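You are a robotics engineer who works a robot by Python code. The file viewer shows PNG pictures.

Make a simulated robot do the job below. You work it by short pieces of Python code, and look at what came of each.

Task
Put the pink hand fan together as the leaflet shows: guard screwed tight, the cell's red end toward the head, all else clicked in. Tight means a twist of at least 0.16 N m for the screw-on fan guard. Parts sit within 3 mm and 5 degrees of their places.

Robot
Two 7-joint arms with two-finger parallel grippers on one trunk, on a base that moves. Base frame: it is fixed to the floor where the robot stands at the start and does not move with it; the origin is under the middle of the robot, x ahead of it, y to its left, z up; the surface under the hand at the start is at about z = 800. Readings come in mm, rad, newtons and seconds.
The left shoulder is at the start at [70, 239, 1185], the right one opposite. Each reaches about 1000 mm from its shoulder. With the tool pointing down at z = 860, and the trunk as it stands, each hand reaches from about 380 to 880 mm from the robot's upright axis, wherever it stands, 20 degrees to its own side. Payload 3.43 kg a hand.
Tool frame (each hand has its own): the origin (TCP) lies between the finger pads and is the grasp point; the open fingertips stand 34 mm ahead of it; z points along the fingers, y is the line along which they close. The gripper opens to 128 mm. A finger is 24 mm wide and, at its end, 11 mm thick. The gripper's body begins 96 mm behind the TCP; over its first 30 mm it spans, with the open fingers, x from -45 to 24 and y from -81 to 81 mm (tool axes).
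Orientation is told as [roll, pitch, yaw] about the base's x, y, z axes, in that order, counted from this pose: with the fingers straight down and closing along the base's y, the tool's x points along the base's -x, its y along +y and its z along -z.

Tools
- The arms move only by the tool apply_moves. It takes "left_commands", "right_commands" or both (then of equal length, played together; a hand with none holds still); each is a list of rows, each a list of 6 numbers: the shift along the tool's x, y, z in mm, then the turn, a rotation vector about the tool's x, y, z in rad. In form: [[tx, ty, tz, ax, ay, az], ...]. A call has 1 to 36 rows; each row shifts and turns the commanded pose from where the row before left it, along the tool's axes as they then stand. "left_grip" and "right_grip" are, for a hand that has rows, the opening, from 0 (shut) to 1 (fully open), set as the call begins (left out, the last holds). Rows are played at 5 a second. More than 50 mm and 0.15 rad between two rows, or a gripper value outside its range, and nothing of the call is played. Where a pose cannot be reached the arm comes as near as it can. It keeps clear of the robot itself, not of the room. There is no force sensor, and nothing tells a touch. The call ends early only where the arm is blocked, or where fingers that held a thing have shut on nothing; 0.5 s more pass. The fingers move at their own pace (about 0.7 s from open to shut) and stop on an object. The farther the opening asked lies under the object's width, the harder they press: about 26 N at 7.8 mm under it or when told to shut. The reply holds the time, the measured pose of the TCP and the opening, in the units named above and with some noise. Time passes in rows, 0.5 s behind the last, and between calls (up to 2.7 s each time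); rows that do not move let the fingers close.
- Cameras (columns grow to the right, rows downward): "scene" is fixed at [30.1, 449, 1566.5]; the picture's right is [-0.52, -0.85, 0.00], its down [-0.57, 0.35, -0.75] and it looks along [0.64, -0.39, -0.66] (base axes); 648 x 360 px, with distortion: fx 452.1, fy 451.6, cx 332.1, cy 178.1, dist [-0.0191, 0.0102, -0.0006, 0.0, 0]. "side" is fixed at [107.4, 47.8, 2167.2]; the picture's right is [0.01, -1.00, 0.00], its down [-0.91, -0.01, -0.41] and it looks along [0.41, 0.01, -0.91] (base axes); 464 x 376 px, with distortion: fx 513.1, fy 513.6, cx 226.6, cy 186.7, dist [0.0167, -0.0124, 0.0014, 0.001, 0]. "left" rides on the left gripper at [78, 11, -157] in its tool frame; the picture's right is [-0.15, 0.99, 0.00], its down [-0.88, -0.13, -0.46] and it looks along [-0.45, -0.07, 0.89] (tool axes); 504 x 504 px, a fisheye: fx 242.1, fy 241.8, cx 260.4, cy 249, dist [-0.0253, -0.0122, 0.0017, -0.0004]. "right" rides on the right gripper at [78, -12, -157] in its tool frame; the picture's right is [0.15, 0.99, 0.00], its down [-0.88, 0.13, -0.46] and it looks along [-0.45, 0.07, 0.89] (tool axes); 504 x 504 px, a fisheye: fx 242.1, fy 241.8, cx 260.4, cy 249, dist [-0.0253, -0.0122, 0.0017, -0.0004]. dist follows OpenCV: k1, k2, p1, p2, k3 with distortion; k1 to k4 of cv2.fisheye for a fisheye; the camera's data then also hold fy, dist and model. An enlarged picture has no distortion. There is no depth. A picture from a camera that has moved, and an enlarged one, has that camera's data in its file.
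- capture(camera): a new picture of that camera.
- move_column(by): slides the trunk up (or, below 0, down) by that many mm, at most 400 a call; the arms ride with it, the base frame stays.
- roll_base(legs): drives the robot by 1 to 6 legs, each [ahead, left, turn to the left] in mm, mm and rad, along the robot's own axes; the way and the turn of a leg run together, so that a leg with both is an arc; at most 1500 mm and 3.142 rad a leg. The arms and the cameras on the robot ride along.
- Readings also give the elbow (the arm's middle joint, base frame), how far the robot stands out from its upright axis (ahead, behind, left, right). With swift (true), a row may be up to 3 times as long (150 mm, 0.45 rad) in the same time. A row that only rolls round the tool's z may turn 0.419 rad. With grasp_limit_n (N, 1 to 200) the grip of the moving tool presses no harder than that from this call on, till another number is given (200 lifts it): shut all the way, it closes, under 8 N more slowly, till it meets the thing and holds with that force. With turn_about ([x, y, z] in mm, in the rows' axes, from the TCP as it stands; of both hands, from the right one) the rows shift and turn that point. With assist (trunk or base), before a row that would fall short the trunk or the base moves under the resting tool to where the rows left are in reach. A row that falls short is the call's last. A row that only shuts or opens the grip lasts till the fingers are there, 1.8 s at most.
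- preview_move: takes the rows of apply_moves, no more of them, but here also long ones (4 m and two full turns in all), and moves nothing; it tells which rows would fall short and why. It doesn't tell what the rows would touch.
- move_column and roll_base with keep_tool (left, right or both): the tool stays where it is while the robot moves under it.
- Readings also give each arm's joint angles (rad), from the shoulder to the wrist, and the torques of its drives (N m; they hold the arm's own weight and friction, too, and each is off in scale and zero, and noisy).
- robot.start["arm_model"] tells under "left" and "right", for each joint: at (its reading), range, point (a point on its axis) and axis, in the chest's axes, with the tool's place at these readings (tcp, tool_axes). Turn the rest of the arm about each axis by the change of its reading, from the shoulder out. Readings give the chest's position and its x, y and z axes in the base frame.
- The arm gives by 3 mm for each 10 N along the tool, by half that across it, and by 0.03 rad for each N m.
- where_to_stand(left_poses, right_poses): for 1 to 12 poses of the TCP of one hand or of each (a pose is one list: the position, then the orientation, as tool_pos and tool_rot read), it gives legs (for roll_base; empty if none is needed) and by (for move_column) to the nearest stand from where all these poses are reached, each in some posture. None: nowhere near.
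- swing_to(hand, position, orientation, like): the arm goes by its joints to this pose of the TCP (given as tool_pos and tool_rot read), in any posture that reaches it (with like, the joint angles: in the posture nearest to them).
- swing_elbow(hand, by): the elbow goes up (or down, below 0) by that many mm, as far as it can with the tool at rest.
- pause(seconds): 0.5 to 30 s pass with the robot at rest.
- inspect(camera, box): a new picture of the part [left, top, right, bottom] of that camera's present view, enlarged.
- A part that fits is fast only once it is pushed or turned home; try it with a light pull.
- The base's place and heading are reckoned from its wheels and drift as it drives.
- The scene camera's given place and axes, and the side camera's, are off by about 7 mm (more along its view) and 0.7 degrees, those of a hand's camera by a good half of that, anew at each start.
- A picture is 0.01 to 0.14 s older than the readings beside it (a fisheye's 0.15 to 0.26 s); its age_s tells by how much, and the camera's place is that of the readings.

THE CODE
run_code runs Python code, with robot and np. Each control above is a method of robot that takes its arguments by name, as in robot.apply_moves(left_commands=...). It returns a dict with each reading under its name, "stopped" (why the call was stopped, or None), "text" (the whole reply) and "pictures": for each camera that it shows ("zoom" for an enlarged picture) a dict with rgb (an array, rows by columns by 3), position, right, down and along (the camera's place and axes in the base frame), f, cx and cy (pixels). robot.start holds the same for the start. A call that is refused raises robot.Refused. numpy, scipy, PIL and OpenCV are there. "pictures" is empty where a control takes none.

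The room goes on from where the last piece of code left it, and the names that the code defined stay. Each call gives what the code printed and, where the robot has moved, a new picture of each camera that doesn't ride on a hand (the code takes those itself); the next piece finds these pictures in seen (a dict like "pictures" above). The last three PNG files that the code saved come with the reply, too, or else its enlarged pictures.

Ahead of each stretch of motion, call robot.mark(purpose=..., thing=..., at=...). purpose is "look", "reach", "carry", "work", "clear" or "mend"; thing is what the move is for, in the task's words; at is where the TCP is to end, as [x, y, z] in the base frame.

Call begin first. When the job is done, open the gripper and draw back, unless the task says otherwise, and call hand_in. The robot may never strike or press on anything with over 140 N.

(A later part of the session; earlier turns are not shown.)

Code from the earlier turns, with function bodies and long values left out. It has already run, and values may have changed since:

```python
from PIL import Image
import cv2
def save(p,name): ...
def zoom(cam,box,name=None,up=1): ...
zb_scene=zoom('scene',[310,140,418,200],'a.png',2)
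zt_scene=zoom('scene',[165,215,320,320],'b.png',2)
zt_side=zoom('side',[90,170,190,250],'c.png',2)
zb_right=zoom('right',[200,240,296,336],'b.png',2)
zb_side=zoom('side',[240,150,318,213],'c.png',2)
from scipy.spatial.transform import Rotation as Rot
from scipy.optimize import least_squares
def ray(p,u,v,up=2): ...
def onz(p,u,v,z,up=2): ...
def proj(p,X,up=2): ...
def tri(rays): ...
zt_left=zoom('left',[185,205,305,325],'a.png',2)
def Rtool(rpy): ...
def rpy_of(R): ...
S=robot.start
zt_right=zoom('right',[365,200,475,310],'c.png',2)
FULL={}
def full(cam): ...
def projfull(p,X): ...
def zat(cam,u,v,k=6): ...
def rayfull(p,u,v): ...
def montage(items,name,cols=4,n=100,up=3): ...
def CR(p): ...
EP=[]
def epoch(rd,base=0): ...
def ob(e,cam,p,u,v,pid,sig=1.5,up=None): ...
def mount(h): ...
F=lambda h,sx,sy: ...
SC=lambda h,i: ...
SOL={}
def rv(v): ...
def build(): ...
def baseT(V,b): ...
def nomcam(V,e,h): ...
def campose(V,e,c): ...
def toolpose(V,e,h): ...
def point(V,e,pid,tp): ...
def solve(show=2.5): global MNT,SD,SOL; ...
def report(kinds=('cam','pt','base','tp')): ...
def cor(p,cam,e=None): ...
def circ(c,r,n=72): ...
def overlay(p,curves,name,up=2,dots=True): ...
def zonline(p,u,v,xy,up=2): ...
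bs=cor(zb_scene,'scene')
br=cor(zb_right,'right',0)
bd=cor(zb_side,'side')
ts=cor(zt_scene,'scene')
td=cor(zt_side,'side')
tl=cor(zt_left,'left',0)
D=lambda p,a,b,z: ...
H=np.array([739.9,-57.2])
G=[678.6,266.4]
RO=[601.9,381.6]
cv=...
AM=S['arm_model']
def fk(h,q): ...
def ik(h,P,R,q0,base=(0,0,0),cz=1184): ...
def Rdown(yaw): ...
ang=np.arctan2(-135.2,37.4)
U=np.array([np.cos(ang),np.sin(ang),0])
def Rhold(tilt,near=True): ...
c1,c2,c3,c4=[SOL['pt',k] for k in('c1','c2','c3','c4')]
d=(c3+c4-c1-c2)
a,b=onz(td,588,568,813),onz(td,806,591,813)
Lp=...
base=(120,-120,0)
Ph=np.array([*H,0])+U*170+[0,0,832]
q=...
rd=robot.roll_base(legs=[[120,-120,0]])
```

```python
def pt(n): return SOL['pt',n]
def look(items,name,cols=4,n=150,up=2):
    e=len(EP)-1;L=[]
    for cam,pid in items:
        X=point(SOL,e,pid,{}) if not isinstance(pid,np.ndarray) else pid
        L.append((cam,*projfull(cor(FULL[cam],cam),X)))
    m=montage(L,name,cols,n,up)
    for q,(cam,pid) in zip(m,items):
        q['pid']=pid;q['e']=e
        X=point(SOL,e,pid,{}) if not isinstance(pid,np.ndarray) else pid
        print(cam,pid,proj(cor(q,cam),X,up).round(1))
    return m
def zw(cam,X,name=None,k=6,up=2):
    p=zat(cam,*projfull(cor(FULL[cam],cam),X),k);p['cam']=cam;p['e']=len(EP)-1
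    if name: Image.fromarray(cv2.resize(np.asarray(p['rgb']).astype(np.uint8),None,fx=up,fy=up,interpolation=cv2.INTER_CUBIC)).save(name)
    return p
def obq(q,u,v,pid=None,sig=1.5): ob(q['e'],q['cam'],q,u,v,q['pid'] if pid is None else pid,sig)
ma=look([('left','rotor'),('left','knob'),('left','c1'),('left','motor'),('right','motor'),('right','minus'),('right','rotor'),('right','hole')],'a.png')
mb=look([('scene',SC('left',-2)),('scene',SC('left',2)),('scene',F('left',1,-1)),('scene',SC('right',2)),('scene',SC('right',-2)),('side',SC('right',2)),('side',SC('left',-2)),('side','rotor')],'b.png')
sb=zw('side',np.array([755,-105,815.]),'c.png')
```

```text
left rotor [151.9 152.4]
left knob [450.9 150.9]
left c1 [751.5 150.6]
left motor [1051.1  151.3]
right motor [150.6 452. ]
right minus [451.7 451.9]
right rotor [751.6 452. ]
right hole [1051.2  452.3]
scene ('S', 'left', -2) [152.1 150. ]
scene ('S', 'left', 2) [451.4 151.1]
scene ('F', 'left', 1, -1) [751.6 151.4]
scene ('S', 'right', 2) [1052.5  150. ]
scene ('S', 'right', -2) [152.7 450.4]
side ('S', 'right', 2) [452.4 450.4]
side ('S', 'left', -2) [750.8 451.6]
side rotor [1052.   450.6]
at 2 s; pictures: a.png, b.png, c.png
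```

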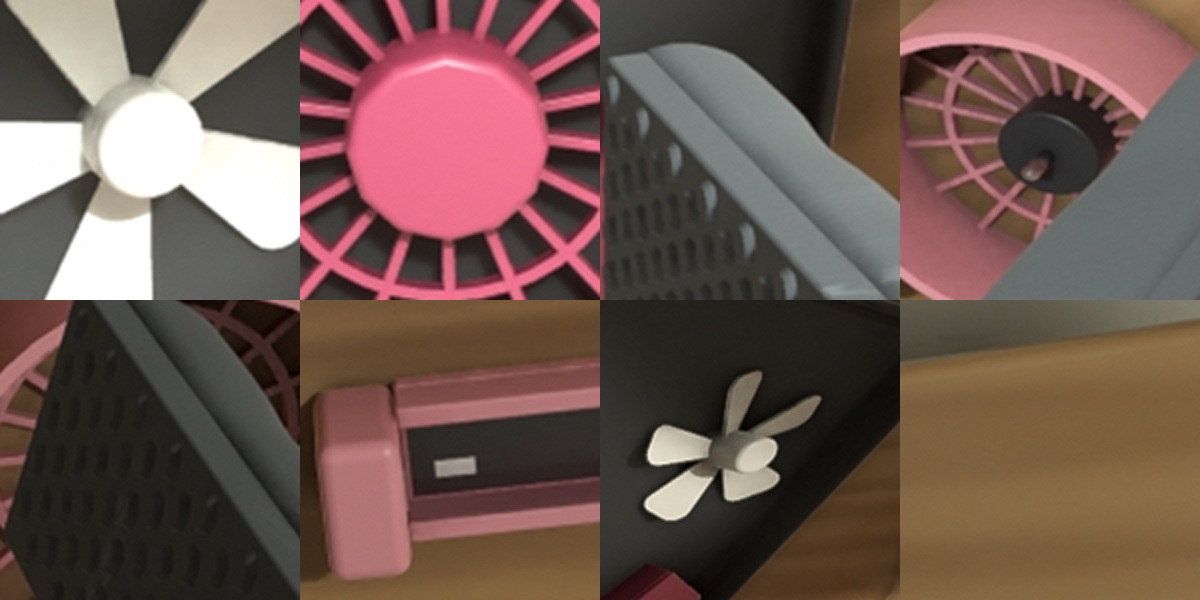

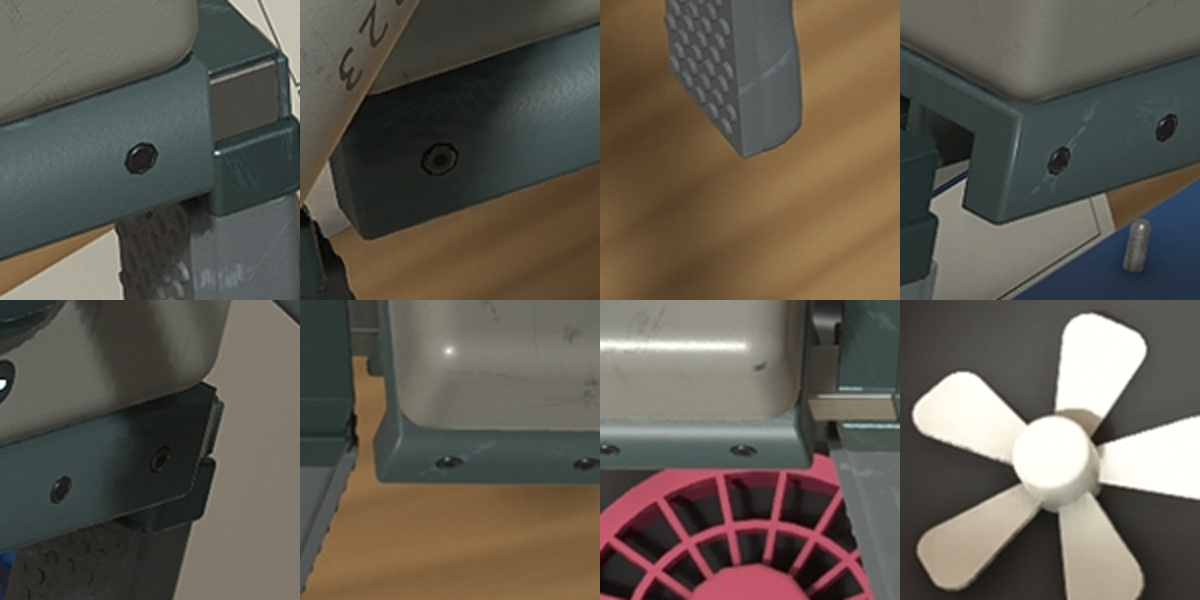

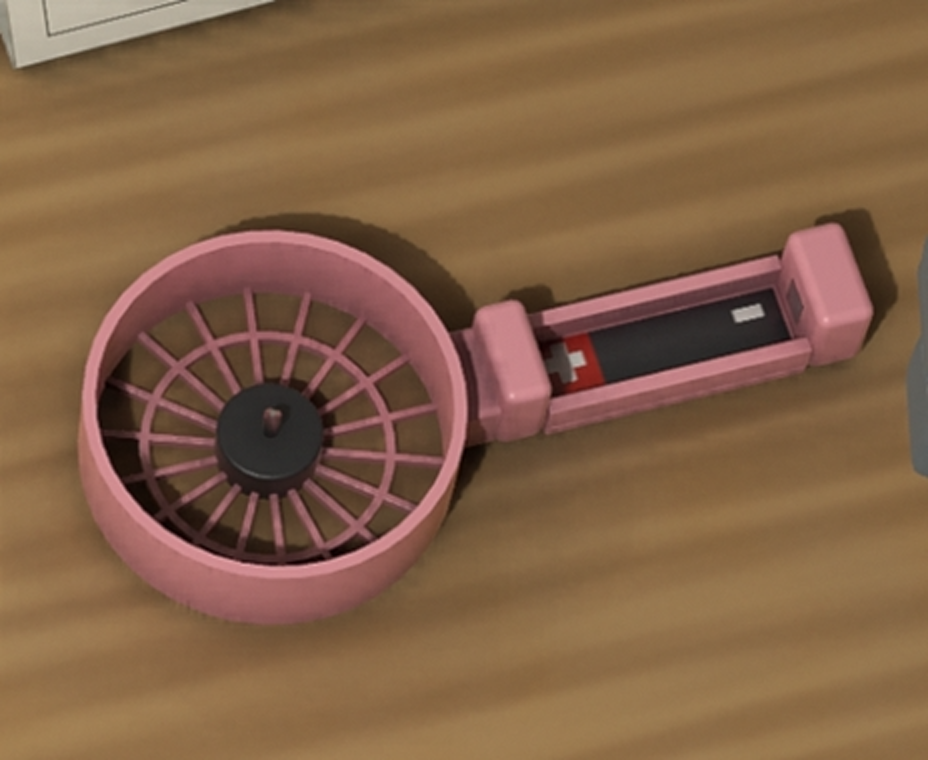

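```python
obq(ma[0],150,144,sig=2);obq(ma[1],447,149,sig=2);obq(ma[3],1048,152,sig=2);obq(ma[5],455,467);obq(ma[6],757,454.5,sig=2)
for q,uv in zip(mb,[(141,159),(439.5,159),(744,158),(1059,160.5),(160.5,459.5),(449,462.5),(742,451),(1051,452)]): obq(q,*uv)
obq(sb,748,313,'minus');obq(sb,269,432,'motor')
solve();report()
def cur(h): return toolpose(SOL,len(EP)-1,h)
def rows_from(P0,R0_,poses):
    out=[];P,R=P0,R0_
    for Pn,Rn in poses:
        out.append([*(R.T@(Pn-P)),*Rot.from_matrix(R.T@Rn).as_rotvec()]);P,R=Pn,Rn
    return [[float(v) for v in r] for r in out]
def smooth_poly(pts,rad=50):
    pts=[np.array(p,float) for p in pts];out=[pts[0]]
    for i in range(1,len(pts)-1):
        a,b,c=pts[i-1],pts[i],pts[i+1];la,lc=np.linalg.norm(a-b),np.linalg.norm(c-b)
        A=b+(a-b)*min(rad/la,.5);C=b+(c-b)*min(rad/lc,.5)
        for t in np.linspace(0,1,12): out.append((1-t)**2*A+2*t*(1-t)*b+t*t*C)
    out.append(pts[-1]);return np.array(out)
def ease(n,a=.25):
    t=(np.arange(n)+.5)/n;v=np.minimum(1,np.minimum(t,1-t)/a+.1);s=np.cumsum(v);return s/s[-1]
def path(P0,R0_,pts,R1=None,n=None,turn=None,rot_span=(0,1),vmax=42,wmax=.14,rad=50):
    C=smooth_poly([P0,*pts],rad);L=np.r_[0,np.cumsum(np.linalg.norm(np.diff(C,axis=0),axis=1)+1e-9)]
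    R1=R0_ if R1 is None else R1
    tz=0 if turn is None else turn
    w=Rot.from_matrix(rv([0,0,-tz])@R1@R0_.T).as_rotvec()
    for m in ([n] if n else range(1,200)):
        poses=[]
        for s in ease(m):
            k=np.clip((s-rot_span[0])/(rot_span[1]-rot_span[0]),0,1)
            poses.append((np.array([np.interp(s*L[-1],L,C[:,j]) for j in range(3)]),rv([0,0,tz*k])@rv(w*k)@R0_))
        rows=rows_from(P0,R0_,poses);A=np.array(rows)
        if np.linalg.norm(A[:,:3],axis=1).max()<=vmax and np.linalg.norm(A[:,3:],axis=1).max()<=wmax: break
    return rows
LOG=[]
def state():
    rd=EP[-1]['rd']
    for h in ('left','right'):
        P,R=cur(h);print(h,'P',P,'rpy',np.round(rpy_of(R),4).tolist(),'grip',rd[h+'_grip_width'],'\n   q',rd[h+'_joint angles'],'tau',rd[h+'_joint torques'])
    print('t',rd['t'],'stopped',rd['stopped'],'chest',rd['chest position'])
def go(quiet=False,**kw):
    rd=robot.apply_moves(**kw);LOG.append((kw,rd));epoch(rd,1)
    extra=[l for l in rd['text'].split('\n') if not l.startswith(('left_','right_','t:','trunk','robot x','stands','chest'))]
    if extra: print(extra)
    if not quiet: state()
    return rd
sbc=cor(sb,'side')
H=pt('motor')[:2].copy();zt=pt('rim')[2]-1.2
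eb=np.mean([onz(sbc,*u,zt) for u in [(791,233),(838,222),(873,316),(824,329)]],0);print('eb',eb,np.linalg.norm(eb[:2]-H))
for X in (eb,pt('minus')): print(np.degrees(np.arctan2(X[1]-H[1],X[0]-H[0])))
state()
```

```text
rms 0.3887254366606947
('base', 1) [-1.2   3.49 -4.5 ] [0.43 0.72 1.12]
('cam', 'left') [-1.28 -2.87  0.03 -5.3   0.28 -4.45] [0.34 0.52 0.65 2.03 1.11 1.12]
('cam', 'right') [ 4.18 -2.28 -3.72  1.16  5.38  0.89] [0.34 0.53 0.65 2.06 1.12 1.08]
('cam', 'scene') [ -3.64  -2.26 -14.37  12.19  11.     3.32] [1.06 1.39 1.09 1.68 1.3  1.21]
('cam', 'side') [0.22 1.09 2.13 6.4  2.44 2.19] [1.22 2.4  1.44 2.03 1.05 1.  ]
('pt', 'c1') [675.34 418.22 816.93] [1.   0.69 1.23]
('pt', 'c2') [665.2  393.97 816.32] [0.99 0.67 1.21]
('pt', 'c3') [725.3  368.34 816.81] [1.06 0.67 1.25]
('pt', 'c4') [735.71 392.83 817.44] [1.08 0.7  1.27]
('pt', 'estop') [-80.08 201.7  261.18] [3.48 1.81 6.  ]
('pt', 'hole') [ 646.63 -222.05  112.92] [2.23 1.36 3.08]
('pt', 'hole2') [ 806.43 -682.79  811.86] [22.47 32.54 22.16]
('pt', 'knob') [678.41 266.43 828.22] [0.86 0.56 1.19]
('pt', 'led') [ -80.08 -200.18  261.4 ] [2.97 1.72 4.87]
('pt', 'minus') [ 776.11 -175.48  805.55] [0.93 0.68 1.01]
('pt', 'motor') [739.03 -57.29 813.21] [0.86 0.6  0.96]
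('pt', 'plus') [ 760.55 -129.74  808.07] [1.86 0.73 2.78]
('pt', 'rim') [739.15 -57.39 828.09] [1.04 0.69 1.25]
('pt', 'rotor') [601.32 381.76 821.85] [0.8  0.58 1.02]
fing [11.81  0.76 34.01] [0.08 0.15 0.4 ]
screw [  23.81   29.18   53.23 -104.54] [0.38 0.07 0.1  0.57]
eb [ 776.   -192.6   826.89] 140.2673114680537
-74.71727587461699
-72.58062742458982
left P [ 584.73  264.83 1075.29] rpy [-0.0029, 0.0008, -0.0004] grip 127.8 
   q [1.368, 1.145, -0.916, 2.129, -1.384, 2.009, -2.142] tau [16.65, 2.77, 7.34, -1.22, 0.12, 0.0, 0.29]
right P [ 627.   -239.46 1094.31] rpy [-0.0019, 0.0013, -0.0019] grip 128.0 
   q [1.738, 0.576, -1.363, 2.011, -1.314, 1.778, -1.667] tau [27.22, -2.92, 11.87, 1.04, 0.25, -0.54, -0.09]
t 2.2 stopped None chest [124.6, -117.9, 1184.7]
at 2 s; pictures: none, as the robot has not moved
```

```python
def seg(a,b,step=2.):
    a,b=np.array(a,float),np.array(b,float);n=max(2,int(np.linalg.norm(b-a)/step));return a+(b-a)*np.linspace(0,1,n)[:,None]
def B(s,t,z): return np.array([H[0],H[1],0])+s*U+t*np.array([-U[1],U[0],0])+[0,0,z]
def rect(s0,s1,w,z,f=None):
    f=f or B;c=[f(s0,-w,z),f(s1,-w,z),f(s1,w,z),f(s0,w,z)];return np.vstack([seg(c[i],c[(i+1)%4]) for i in range(4)])
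ang=np.radians(-74.6);U=np.array([np.cos(ang),np.sin(ang),0])
def bodymodel(dz=0): return [np.vstack([rect(133,147.5,14,827+dz),rect(54,66,14,827+dz),circ([*H,828.2+dz],46)]),np.vstack([rect(66,133,14,814.5+dz),rect(66,133,10,814.5+dz)]),rect(66,133,10,804+dz),np.vstack([rect(54,147.5,14,800.5+dz),circ([*H,800.5+dz],46)])]
rb1=zw('right',B(100,0,815));sc1=zw('scene',B(70,0,815))
def crop(p,X,n):
    c=proj(p,X,1);Hh,W=p['rgb'].shape[:2];nx,ny=(n,n) if np.isscalar(n) else n
    l=int(np.clip(c[0]-nx/2,0,W-nx));t=int(np.clip(c[1]-ny/2,0,Hh-ny));q=dict(p);q['rgb']=p['rgb'][t:t+ny,l:l+nx];q['cx']-=l;q['cy']-=t;return q
overlay(crop(cor(rb1,'right'),B(100,0,815),(340,200)),bodymodel(),'a.png',4)
overlay(crop(cor(sc1,'scene'),B(100,0,815),(240,200)),bodymodel(),'b.png',5)
overlay(crop(sbc,B(100,0,815),(260,160)),bodymodel(),'c.png',5)
```

```text
at 2 s; pictures: a.png, b.png, c.png
```

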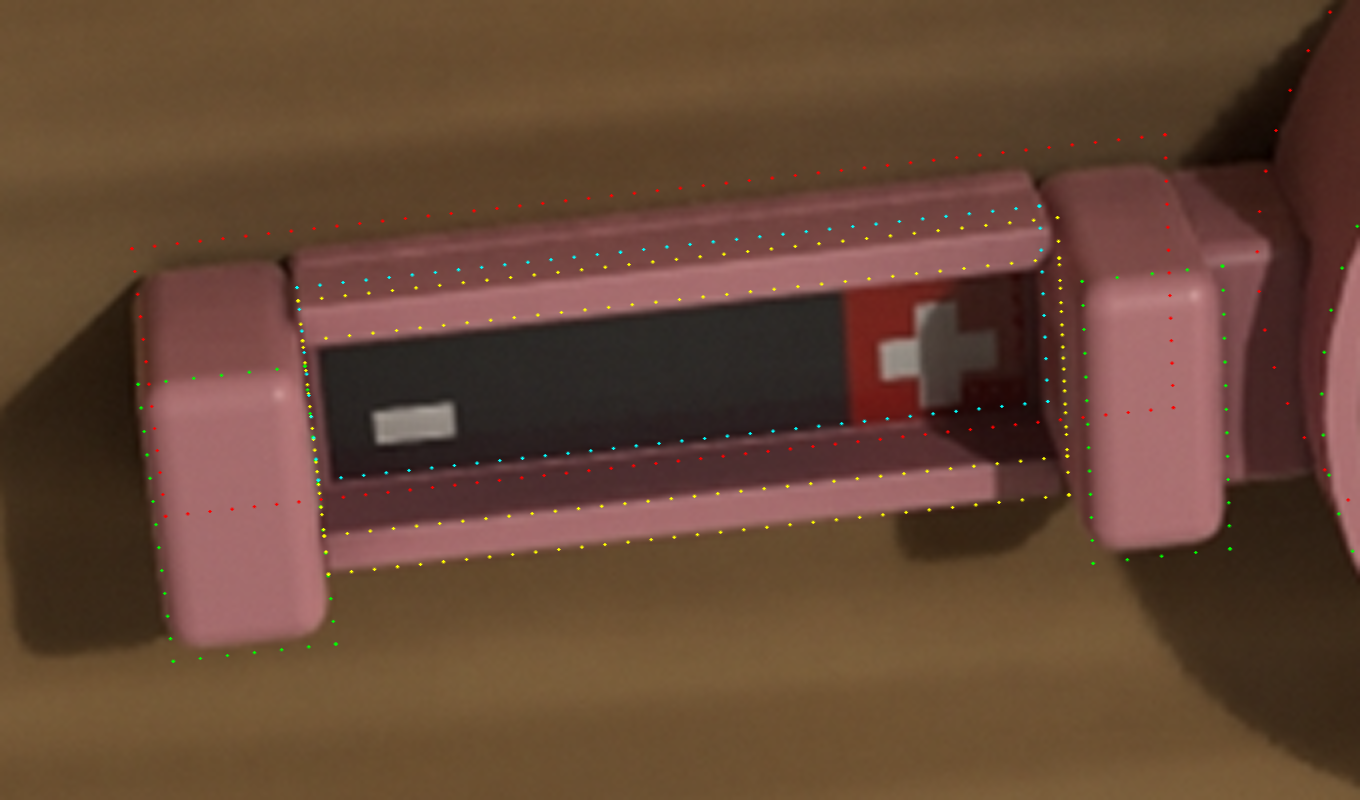

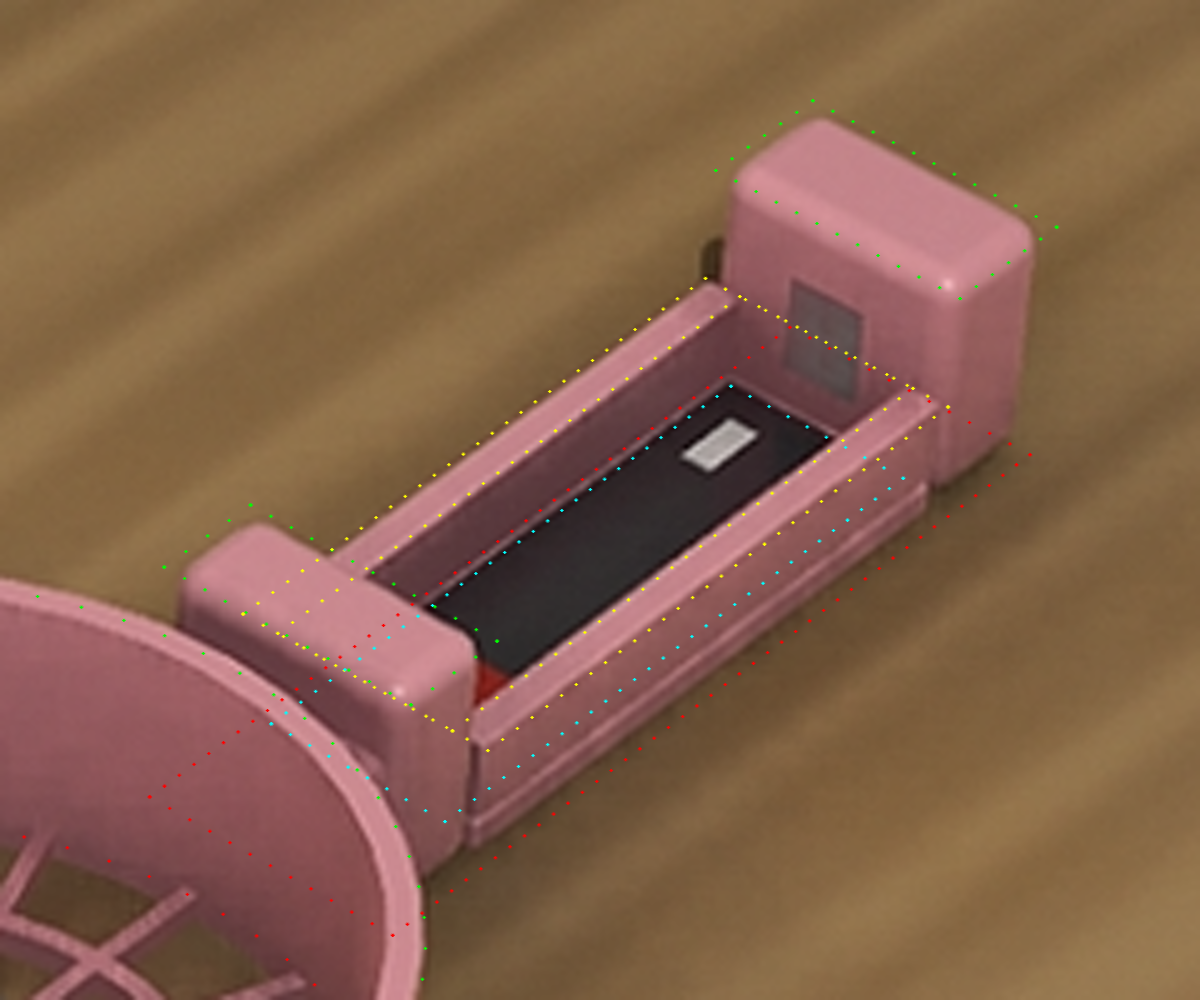

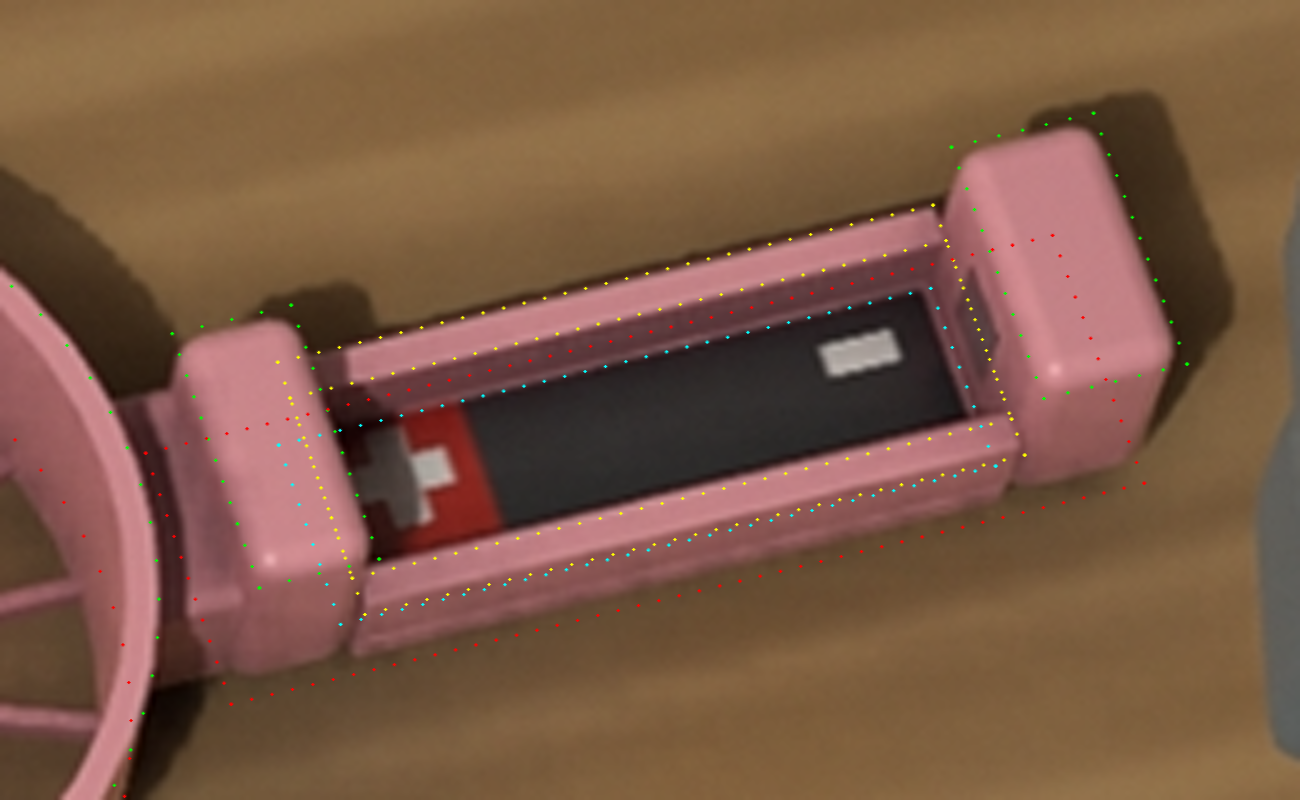

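```python
TILT=np.radians(60)
RH=Rhold(TILT);PH=B(141.5,0,816.5)-34*RH[:,2]
PRp=PH-35*RH[:,2]+[0,0,5]
PLh=pt('rotor')+[0,0,34+20]
n=16
rl=path(*cur('left'),[PLh+[0,0,90],PLh],Rdown(0),n=n,rad=80)
rr=path(*cur('right'),[PRp-40*RH[:,2]+[0,0,40],PRp],RH,n=n,rad=80)
print(np.abs(np.array(rr)).max(0),np.linalg.norm(np.array(rr)[:,3:],axis=1).max())
pv=robot.preview_move(left_commands=rl,right_commands=rr);print(pv['text'],pv.keys())
```

```text
[22.89  7.18 18.33  0.05  0.07  0.09] 0.1265906670832156
every row is in reach dict_keys(['stopped', 'text', 'every row is in reach', 'pictures'])
at 2 s; pictures: scene, side
```

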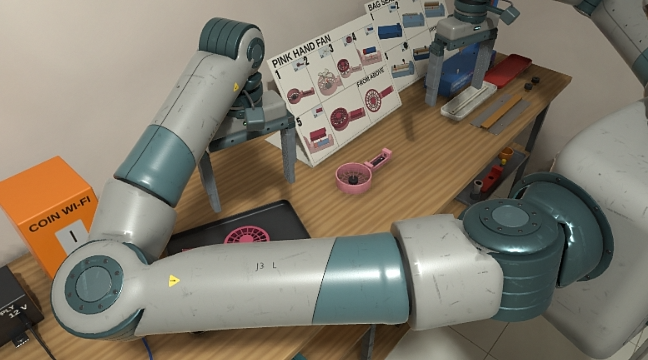

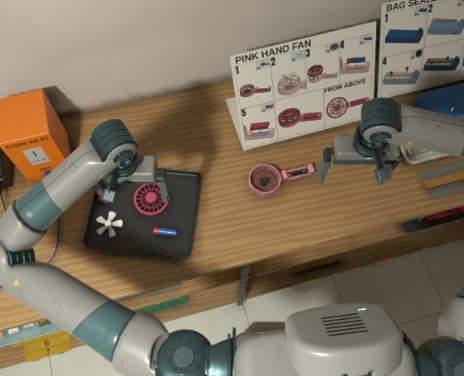

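```python
robot.mark(purpose='reach',thing='fan rotor (right hand: fan handle)',at=PLh.round().tolist())
rd=go(left_commands=rl,right_commands=rr,left_grip=36/128,right_grip=50/128)
print('want',PLh,PRp,rpy_of(RH))
l2=zw('left',pt('rotor')+[0,0,8],'a.png',k=4.5)
r2=zw('right',B(135,0,822),'b.png',k=4)
r2b=zw('right',B(15,0,822),'c.png',k=6)
```

```text
["left joints allow a turn about the tool's z of: [0.349, -5.585]", "right joints allow a turn about the tool's z of: [5.236, -1.396]"]
left P [600.23 382.93 875.38] rpy [0.0005, 0.0024, 0.0002] grip 35.6 
   q [1.093, 1.37, -1.21, 1.958, -1.702, 1.504, -2.567] tau [14.42, 9.95, 8.99, 1.19, 0.24, 0.2, 0.31]
right P [ 790.33 -253.88  855.64] rpy [-0.0081, 1.0494, -1.3098] grip 49.7 
   q [1.136, 0.59, -1.292, 1.077, -0.833, 1.335, -1.606] tau [32.41, 1.3, 11.86, 5.32, 1.16, -0.58, 0.0]
t 6.6 stopped None chest [124.6, -118.7, 1183.8]
want [601.32 381.76 875.85] [ 792.47 -251.32  856.  ] [-0.    1.05 -1.3 ]
at 7 s; pictures: scene, side, a.png, b.png, c.png
```

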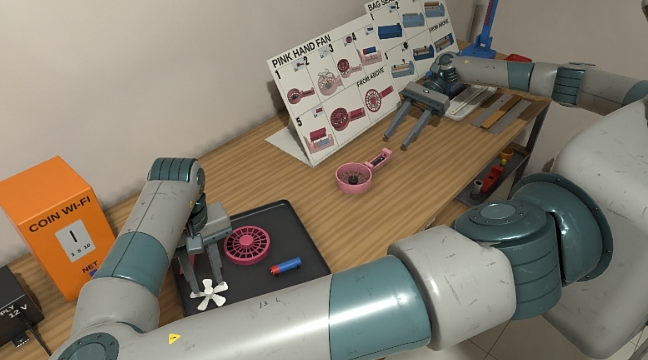

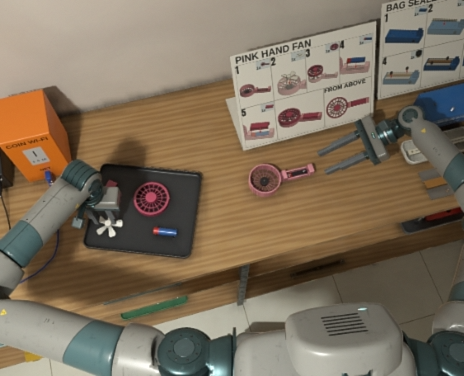

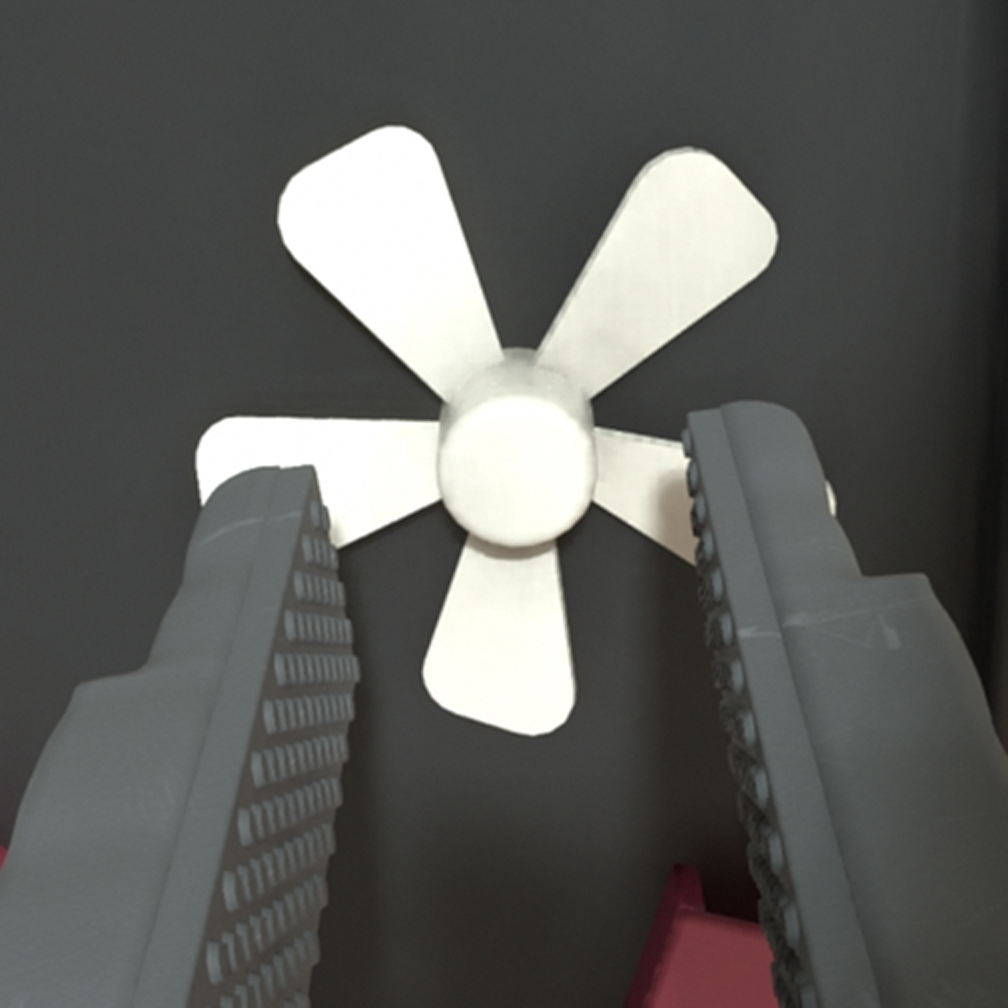

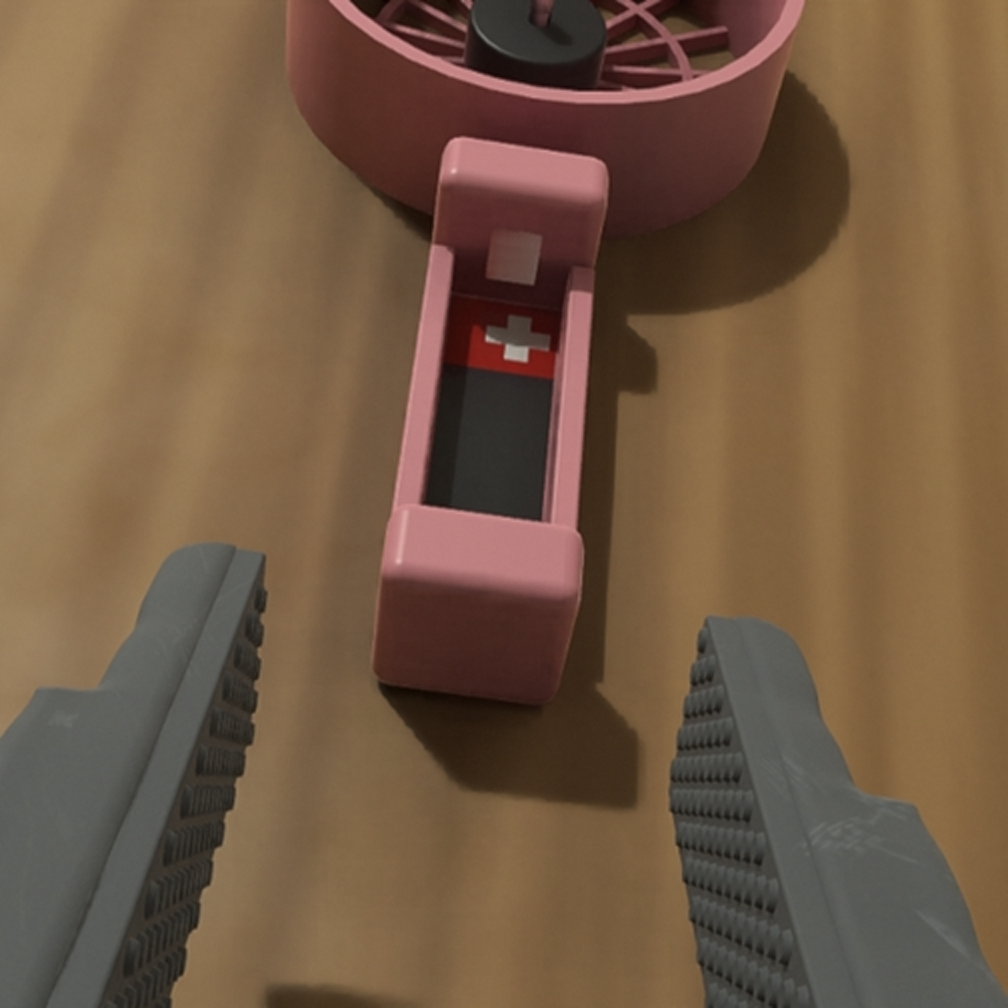

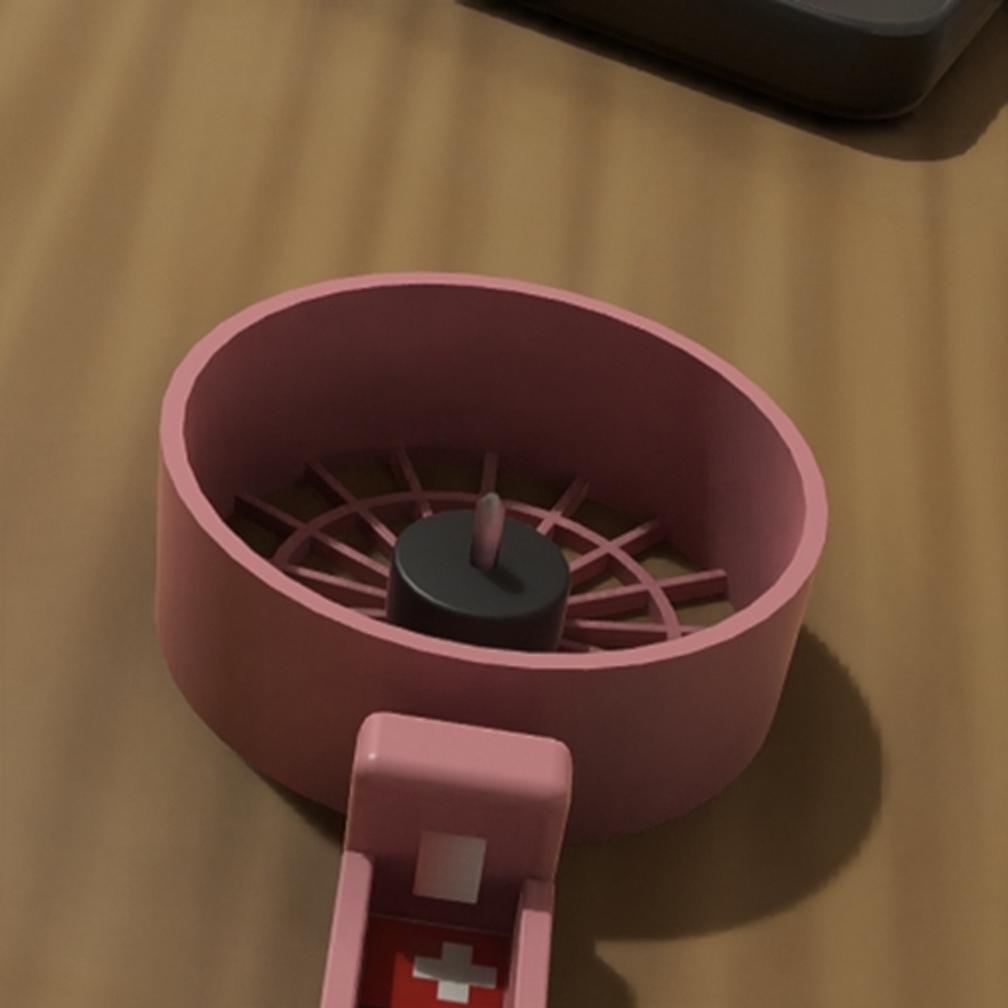

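```python
obq(l2,518,471,'rotor',3);obq(l2,312,465,F('left',1,-1),2);obq(l2,688,412,F('left',1,1),2)
obq(r2,265,554,F('right',1,-1),2);obq(r2,707,616,F('right',1,1),2);obq(r2,517.5,339,'plus');obq(r2b,482,563,'motor',2)
ma=look([('left','knob'),('left','c2'),('right','knob'),('right','rotor'),('right',F('left',1,-1)),('scene',F('right',1,-1)),('scene',F('left',1,-1)),('side',F('right',1,-1)),('scene',SC('right',2)),('scene',SC('right',-2)),('side',SC('right',2)),('side',SC('right',-2))],'a.png')
r2c=zw('right',pt('rotor'),'b.png');s2=zw('scene',pt('rotor'),'c.png')
```

```text
left knob [150.7 151.5]
left c2 [450.9 151.4]
right knob [751.  151.4]
right rotor [1052.1  152. ]
right ('F', 'left', 1, -1) [152.5 451.7]
scene ('F', 'right', 1, -1) [451.1 450.8]
scene ('F', 'left', 1, -1) [751.1 449.9]
side ('F', 'right', 1, -1) [1052.8  451. ]
scene ('S', 'right', 2) [151.8 750.5]
scene ('S', 'right', -2) [451.5 750.7]
side ('S', 'right', 2) [752.4 751. ]
side ('S', 'right', -2) [1051.8  752.4]
at 7 s; pictures: a.png, b.png, c.png
```

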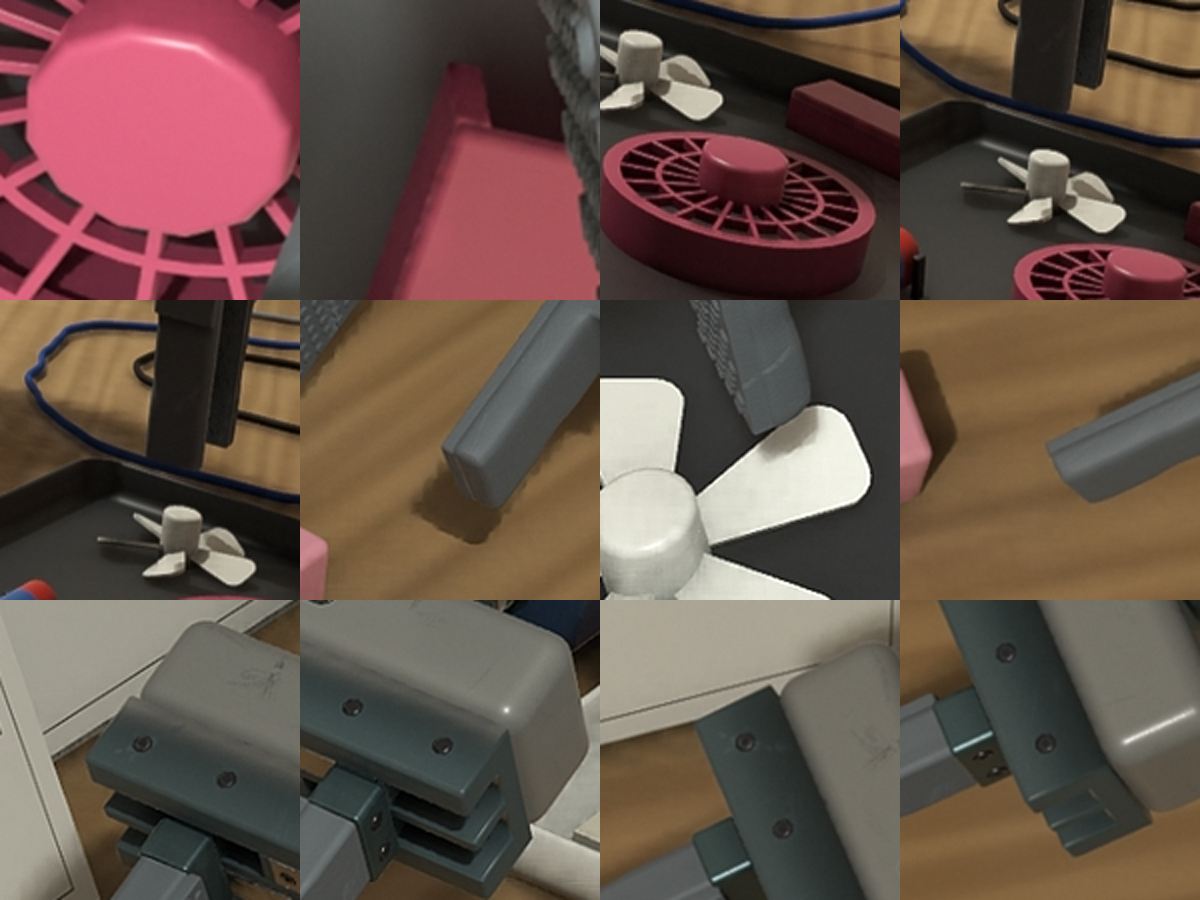

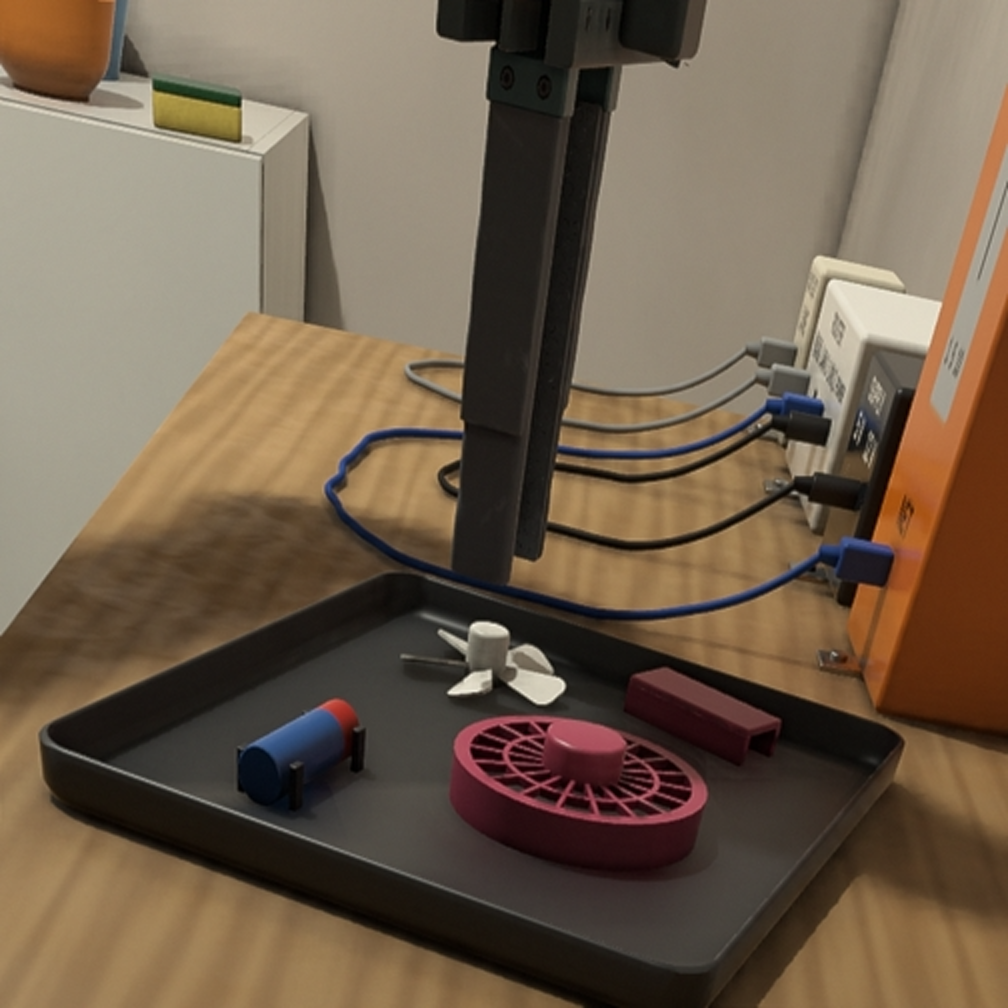

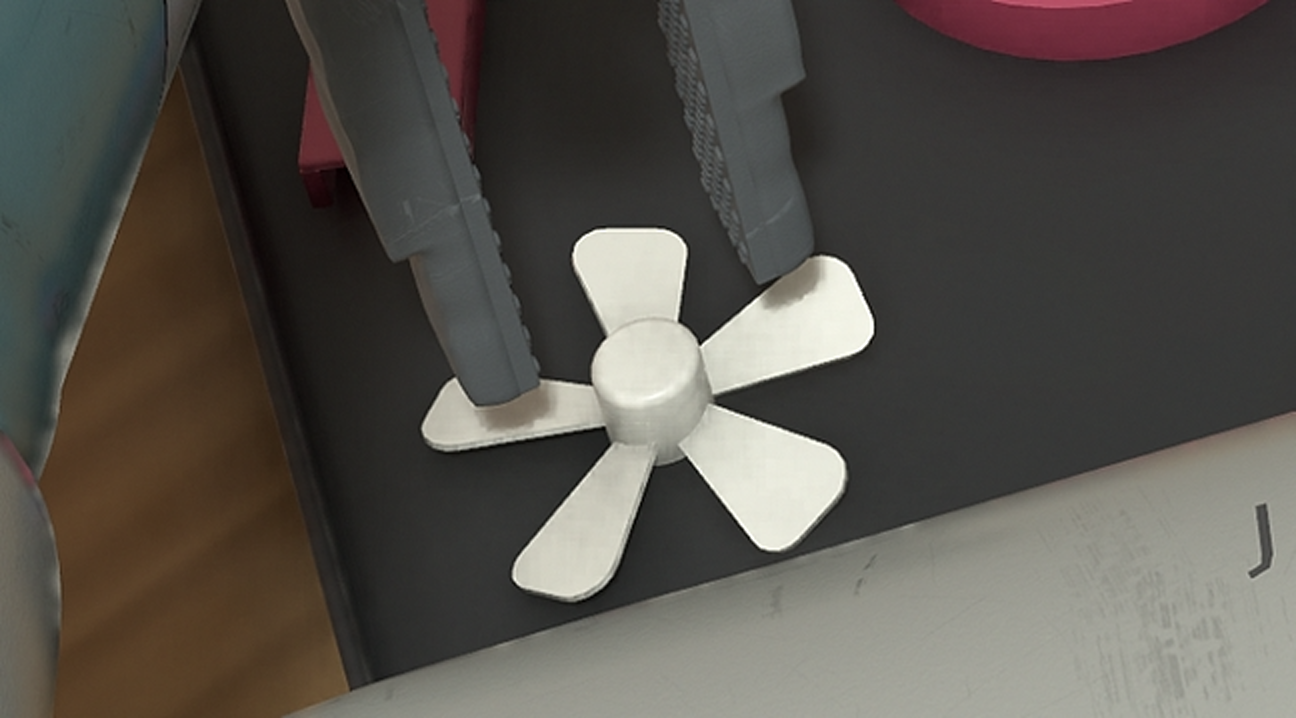

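```python
obq(ma[0],159,137,sig=3);obq(ma[2],746,155,sig=2);obq(ma[3],1049,155.5);obq(ma[5],442,448);obq(ma[7],1046,443)
obq(ma[8],143,743.5);obq(ma[9],442,746);obq(ma[10],745,742);obq(ma[11],1045.5,743.5)
obq(s2,756,284,F('left',1,-1));obq(s2,539,387,F('left',1,1));obq(s2,646,361,'rotor')
EPSIG=np.array([.7,.7,.7,.002,.002,.002])
solve();report(('cam','pt','base','ep','mnt'));state()
def intool(h,X): P,R=cur(h);return R.T@(np.array(X)-P)
print('rotor in tool',intool('left',pt('rotor')))
l2c=cor(l2,'left');s2c=cor(s2,'scene');r2cc=cor(r2c,'right')
RO=pt('rotor')
print('hub dia',D(l2c,(439,471),(597,471),RO[2]-1),'bottom',onz(l2c,518,347,804.5)-RO,onz(s2c,670,463,804.5)-RO)
for a,b in [((445,401),(716,406)),((503,350),(680,445)),((438,420),(712,396)),((441,498),(701,347)),((538,356),(651,444)),((590,399),(620,443))]:
    print(tri([ray(l2c,*a),ray(s2c,*b)]))
cv=[circ(RO,8.7,24),circ([*RO[:2],804.3],8.7,24),circ([*RO[:2],808],38),seg(RO+[-30,0,-8],RO+[30,0,-8])]
overlay(crop(r2cc,RO,160),cv,'a.png',6)
```

```text
rms 0.39885278725992984
('base', 1) [-0.43  2.86 -3.49] [0.75 1.05 1.55]
('cam', 'left') [-1.33 -2.46 -0.31 -3.02  0.45 -3.6 ] [0.3  0.46 0.52 1.8  1.11 1.14]
('cam', 'right') [ 4.2  -2.25 -3.74  2.94  5.53  0.92] [0.29 0.43 0.53 1.6  1.06 1.12]
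('cam', 'scene') [ -3.92  -4.03 -15.37   9.6   11.46   2.33] [1.1  1.26 1.12 1.37 1.33 1.2 ]
('cam', 'side') [ 0.61 -1.66  1.06  3.92  2.18  2.42] [1.26 1.87 1.52 1.53 1.09 1.3 ]
('ep', 0, 'left') [-0.18  0.07  0.41  0.02  0.51  0.75] [0.6  0.57 0.52 1.16 1.22 1.47]
('ep', 0, 'right') [ 0.12 -0.15  0.35  1.3   0.57 -0.2 ] [0.6  0.58 0.44 1.14 1.14 1.44]
('ep', 1, 'left') [-0.22  0.36 -0.8  -0.98 -0.12  0.35] [0.53 0.5  0.44 1.13 1.24 1.37]
('ep', 1, 'right') [-0.65 -0.55 -0.34 -0.96  1.22 -0.31] [0.53 0.55 0.45 1.2  1.23 1.43]
('ep', 2, 'left') [ 0.54 -0.6   0.37 -0.9  -0.56 -0.35] [0.6  0.57 0.59 1.83 1.82 1.75]
('ep', 2, 'right') [ 0.31  0.84 -0.17 -0.37 -1.46  0.09] [0.58 0.6  0.55 1.53 1.76 1.28]
('mnt', 'left') [-0.03 -0.01 -0.01  0.48  0.22 -0.07] [0.22 0.23 0.22 0.97 1.04 0.99]
('mnt', 'right') [ 0.06 -0.04  0.07 -0.2  -0.22 -0.18] [0.22 0.22 0.23 0.93 1.04 0.98]
('pt', 'c1') [674.88 418.73 815.91] [1.06 0.86 1.12]
('pt', 'c2') [664.72 394.45 815.31] [1.05 0.85 1.09]
('pt', 'c3') [724.91 368.78 815.64] [1.1  0.87 1.13]
('pt', 'c4') [735.35 393.3  816.25] [1.12 0.88 1.13]
('pt', 'estop') [-83.31 202.31 261.32] [3.41 1.96 5.98]
('pt', 'hole') [ 644.3  -222.3   110.48] [1.87 1.44 2.59]
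('pt', 'hole2') [ 808.44 -686.99  807.92] [22.73 32.98 22.51]
('pt', 'knob') [677.89 266.66 827.62] [0.85 0.77 0.77]
('pt', 'led') [ -83.45 -200.19  261.3 ] [2.9  1.88 4.91]
('pt', 'minus') [ 775.75 -175.87  804.  ] [0.99 0.89 0.86]
('pt', 'motor') [738.69 -57.51 811.69] [0.86 0.81 0.66]
('pt', 'plus') [ 761.25 -130.38  804.3 ] [0.92 0.9  0.74]
('pt', 'rim') [738.76 -57.56 826.78] [1.08 0.89 1.12]
('pt', 'rotor') [600.78 382.23 820.92] [0.85 0.74 0.77]
fing [11.82  0.89 34.19] [0.07 0.09 0.39]
screw [  23.65   29.2    53.28 -104.73] [0.28 0.07 0.1  0.47]
left P [601.18 382.12 875.94] rpy [0.0003, 0.0019, 0.0004] grip 35.6 
   q [1.093, 1.37, -1.21, 1.958, -1.702, 1.504, -2.567] tau [14.42, 9.95, 8.99, 1.19, 0.24, 0.2, 0.31]
right P [ 791.8  -252.59  855.41] rpy [-0.0049, 1.0484, -1.3056] grip 49.7 
   q [1.136, 0.59, -1.292, 1.077, -0.833, 1.335, -1.606] tau [32.41, 1.3, 11.86, 5.32, 1.16, -0.58, 0.0]
t 6.6 stopped None chest [124.6, -118.7, 1183.8]
rotor in tool [ 0.3   0.1  55.02]
hub dia 17.5 bottom [ -8.8    1.48 -16.42] [ -9.19   2.08 -16.42]
(array([596.34, 374.26, 807.08]), [0.32, 0.32])
(array([590.59, 382.13, 809.25]), [0.05, 0.05])
(array([598.47, 373.63, 807.24]), [0.19, 0.19])
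(array([607.26, 372.27, 809.31]), [0.18, 0.18])
(array([590.79, 386.28, 812.64]), [0.17, 0.17])
(array([598.75, 390.69, 806.01]), [0.49, 0.49])
at 7 s; pictures: a.png
```

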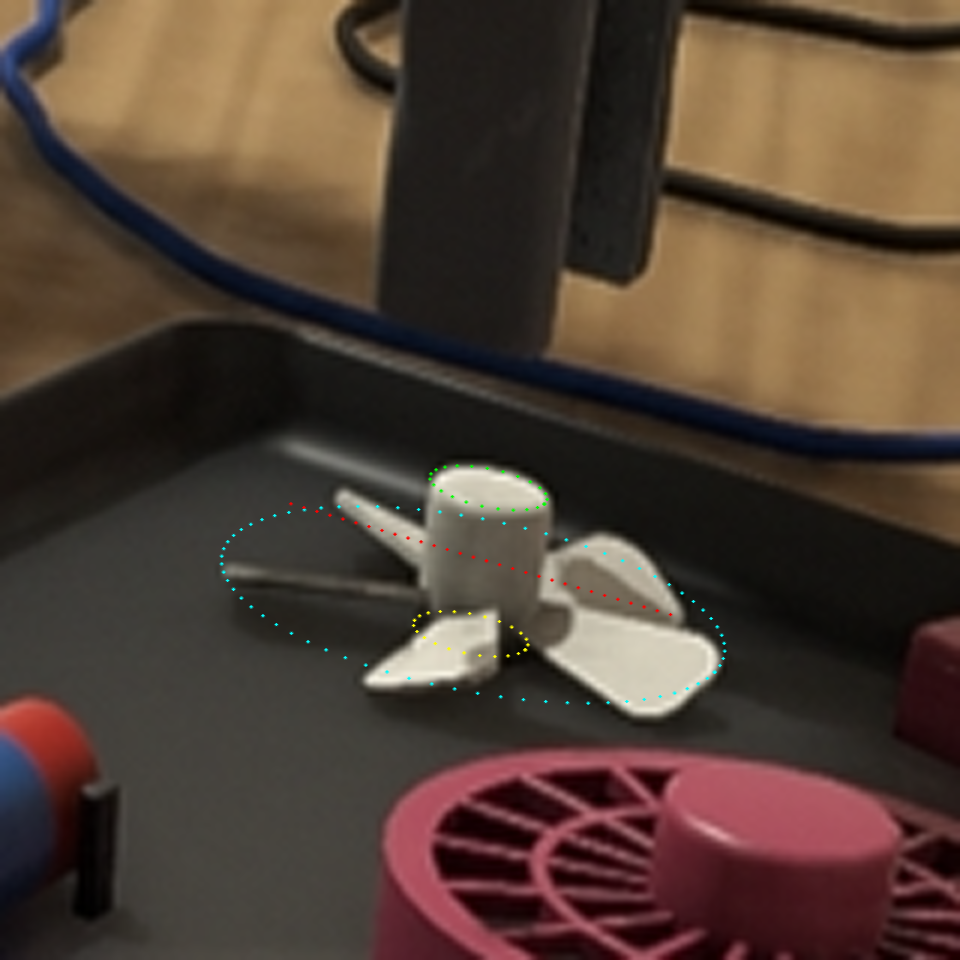

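```python
H=pt('motor')[:2].copy()
r2k=cor(r2,'right')
a,b=onz(r2k,381,570,824),onz(r2k,581,590,824);m=(a+b)/2;print(a,b,np.linalg.norm(a-b),np.degrees(np.arctan2(m[1]-H[1],m[0]-H[0])),np.linalg.norm(m[:2]-H))
def bodymodel(dz=0): return [np.vstack([rect(133,147.3,13.3,825.7+dz),rect(54.3,66.5,13.3,825.7+dz),circ([*H,826.9+dz],46)]),np.vstack([rect(66.5,133,13.3,813+dz),rect(66.5,133,9.8,813+dz)]),rect(66.5,133,9.8,803.2+dz),np.vstack([rect(54.3,147.3,13.3,800+dz),circ([*H,800+dz],46)])]
overlay(crop(r2k,B(100,0,815),(300,380)),bodymodel(),'a.png',3)
```

```text
[ 764.16 -201.76  824.  ] [ 789.68 -193.32  824.  ] 26.882267578026813 -74.72806723665484 145.15908031258658
at 7 s; pictures: a.png
```

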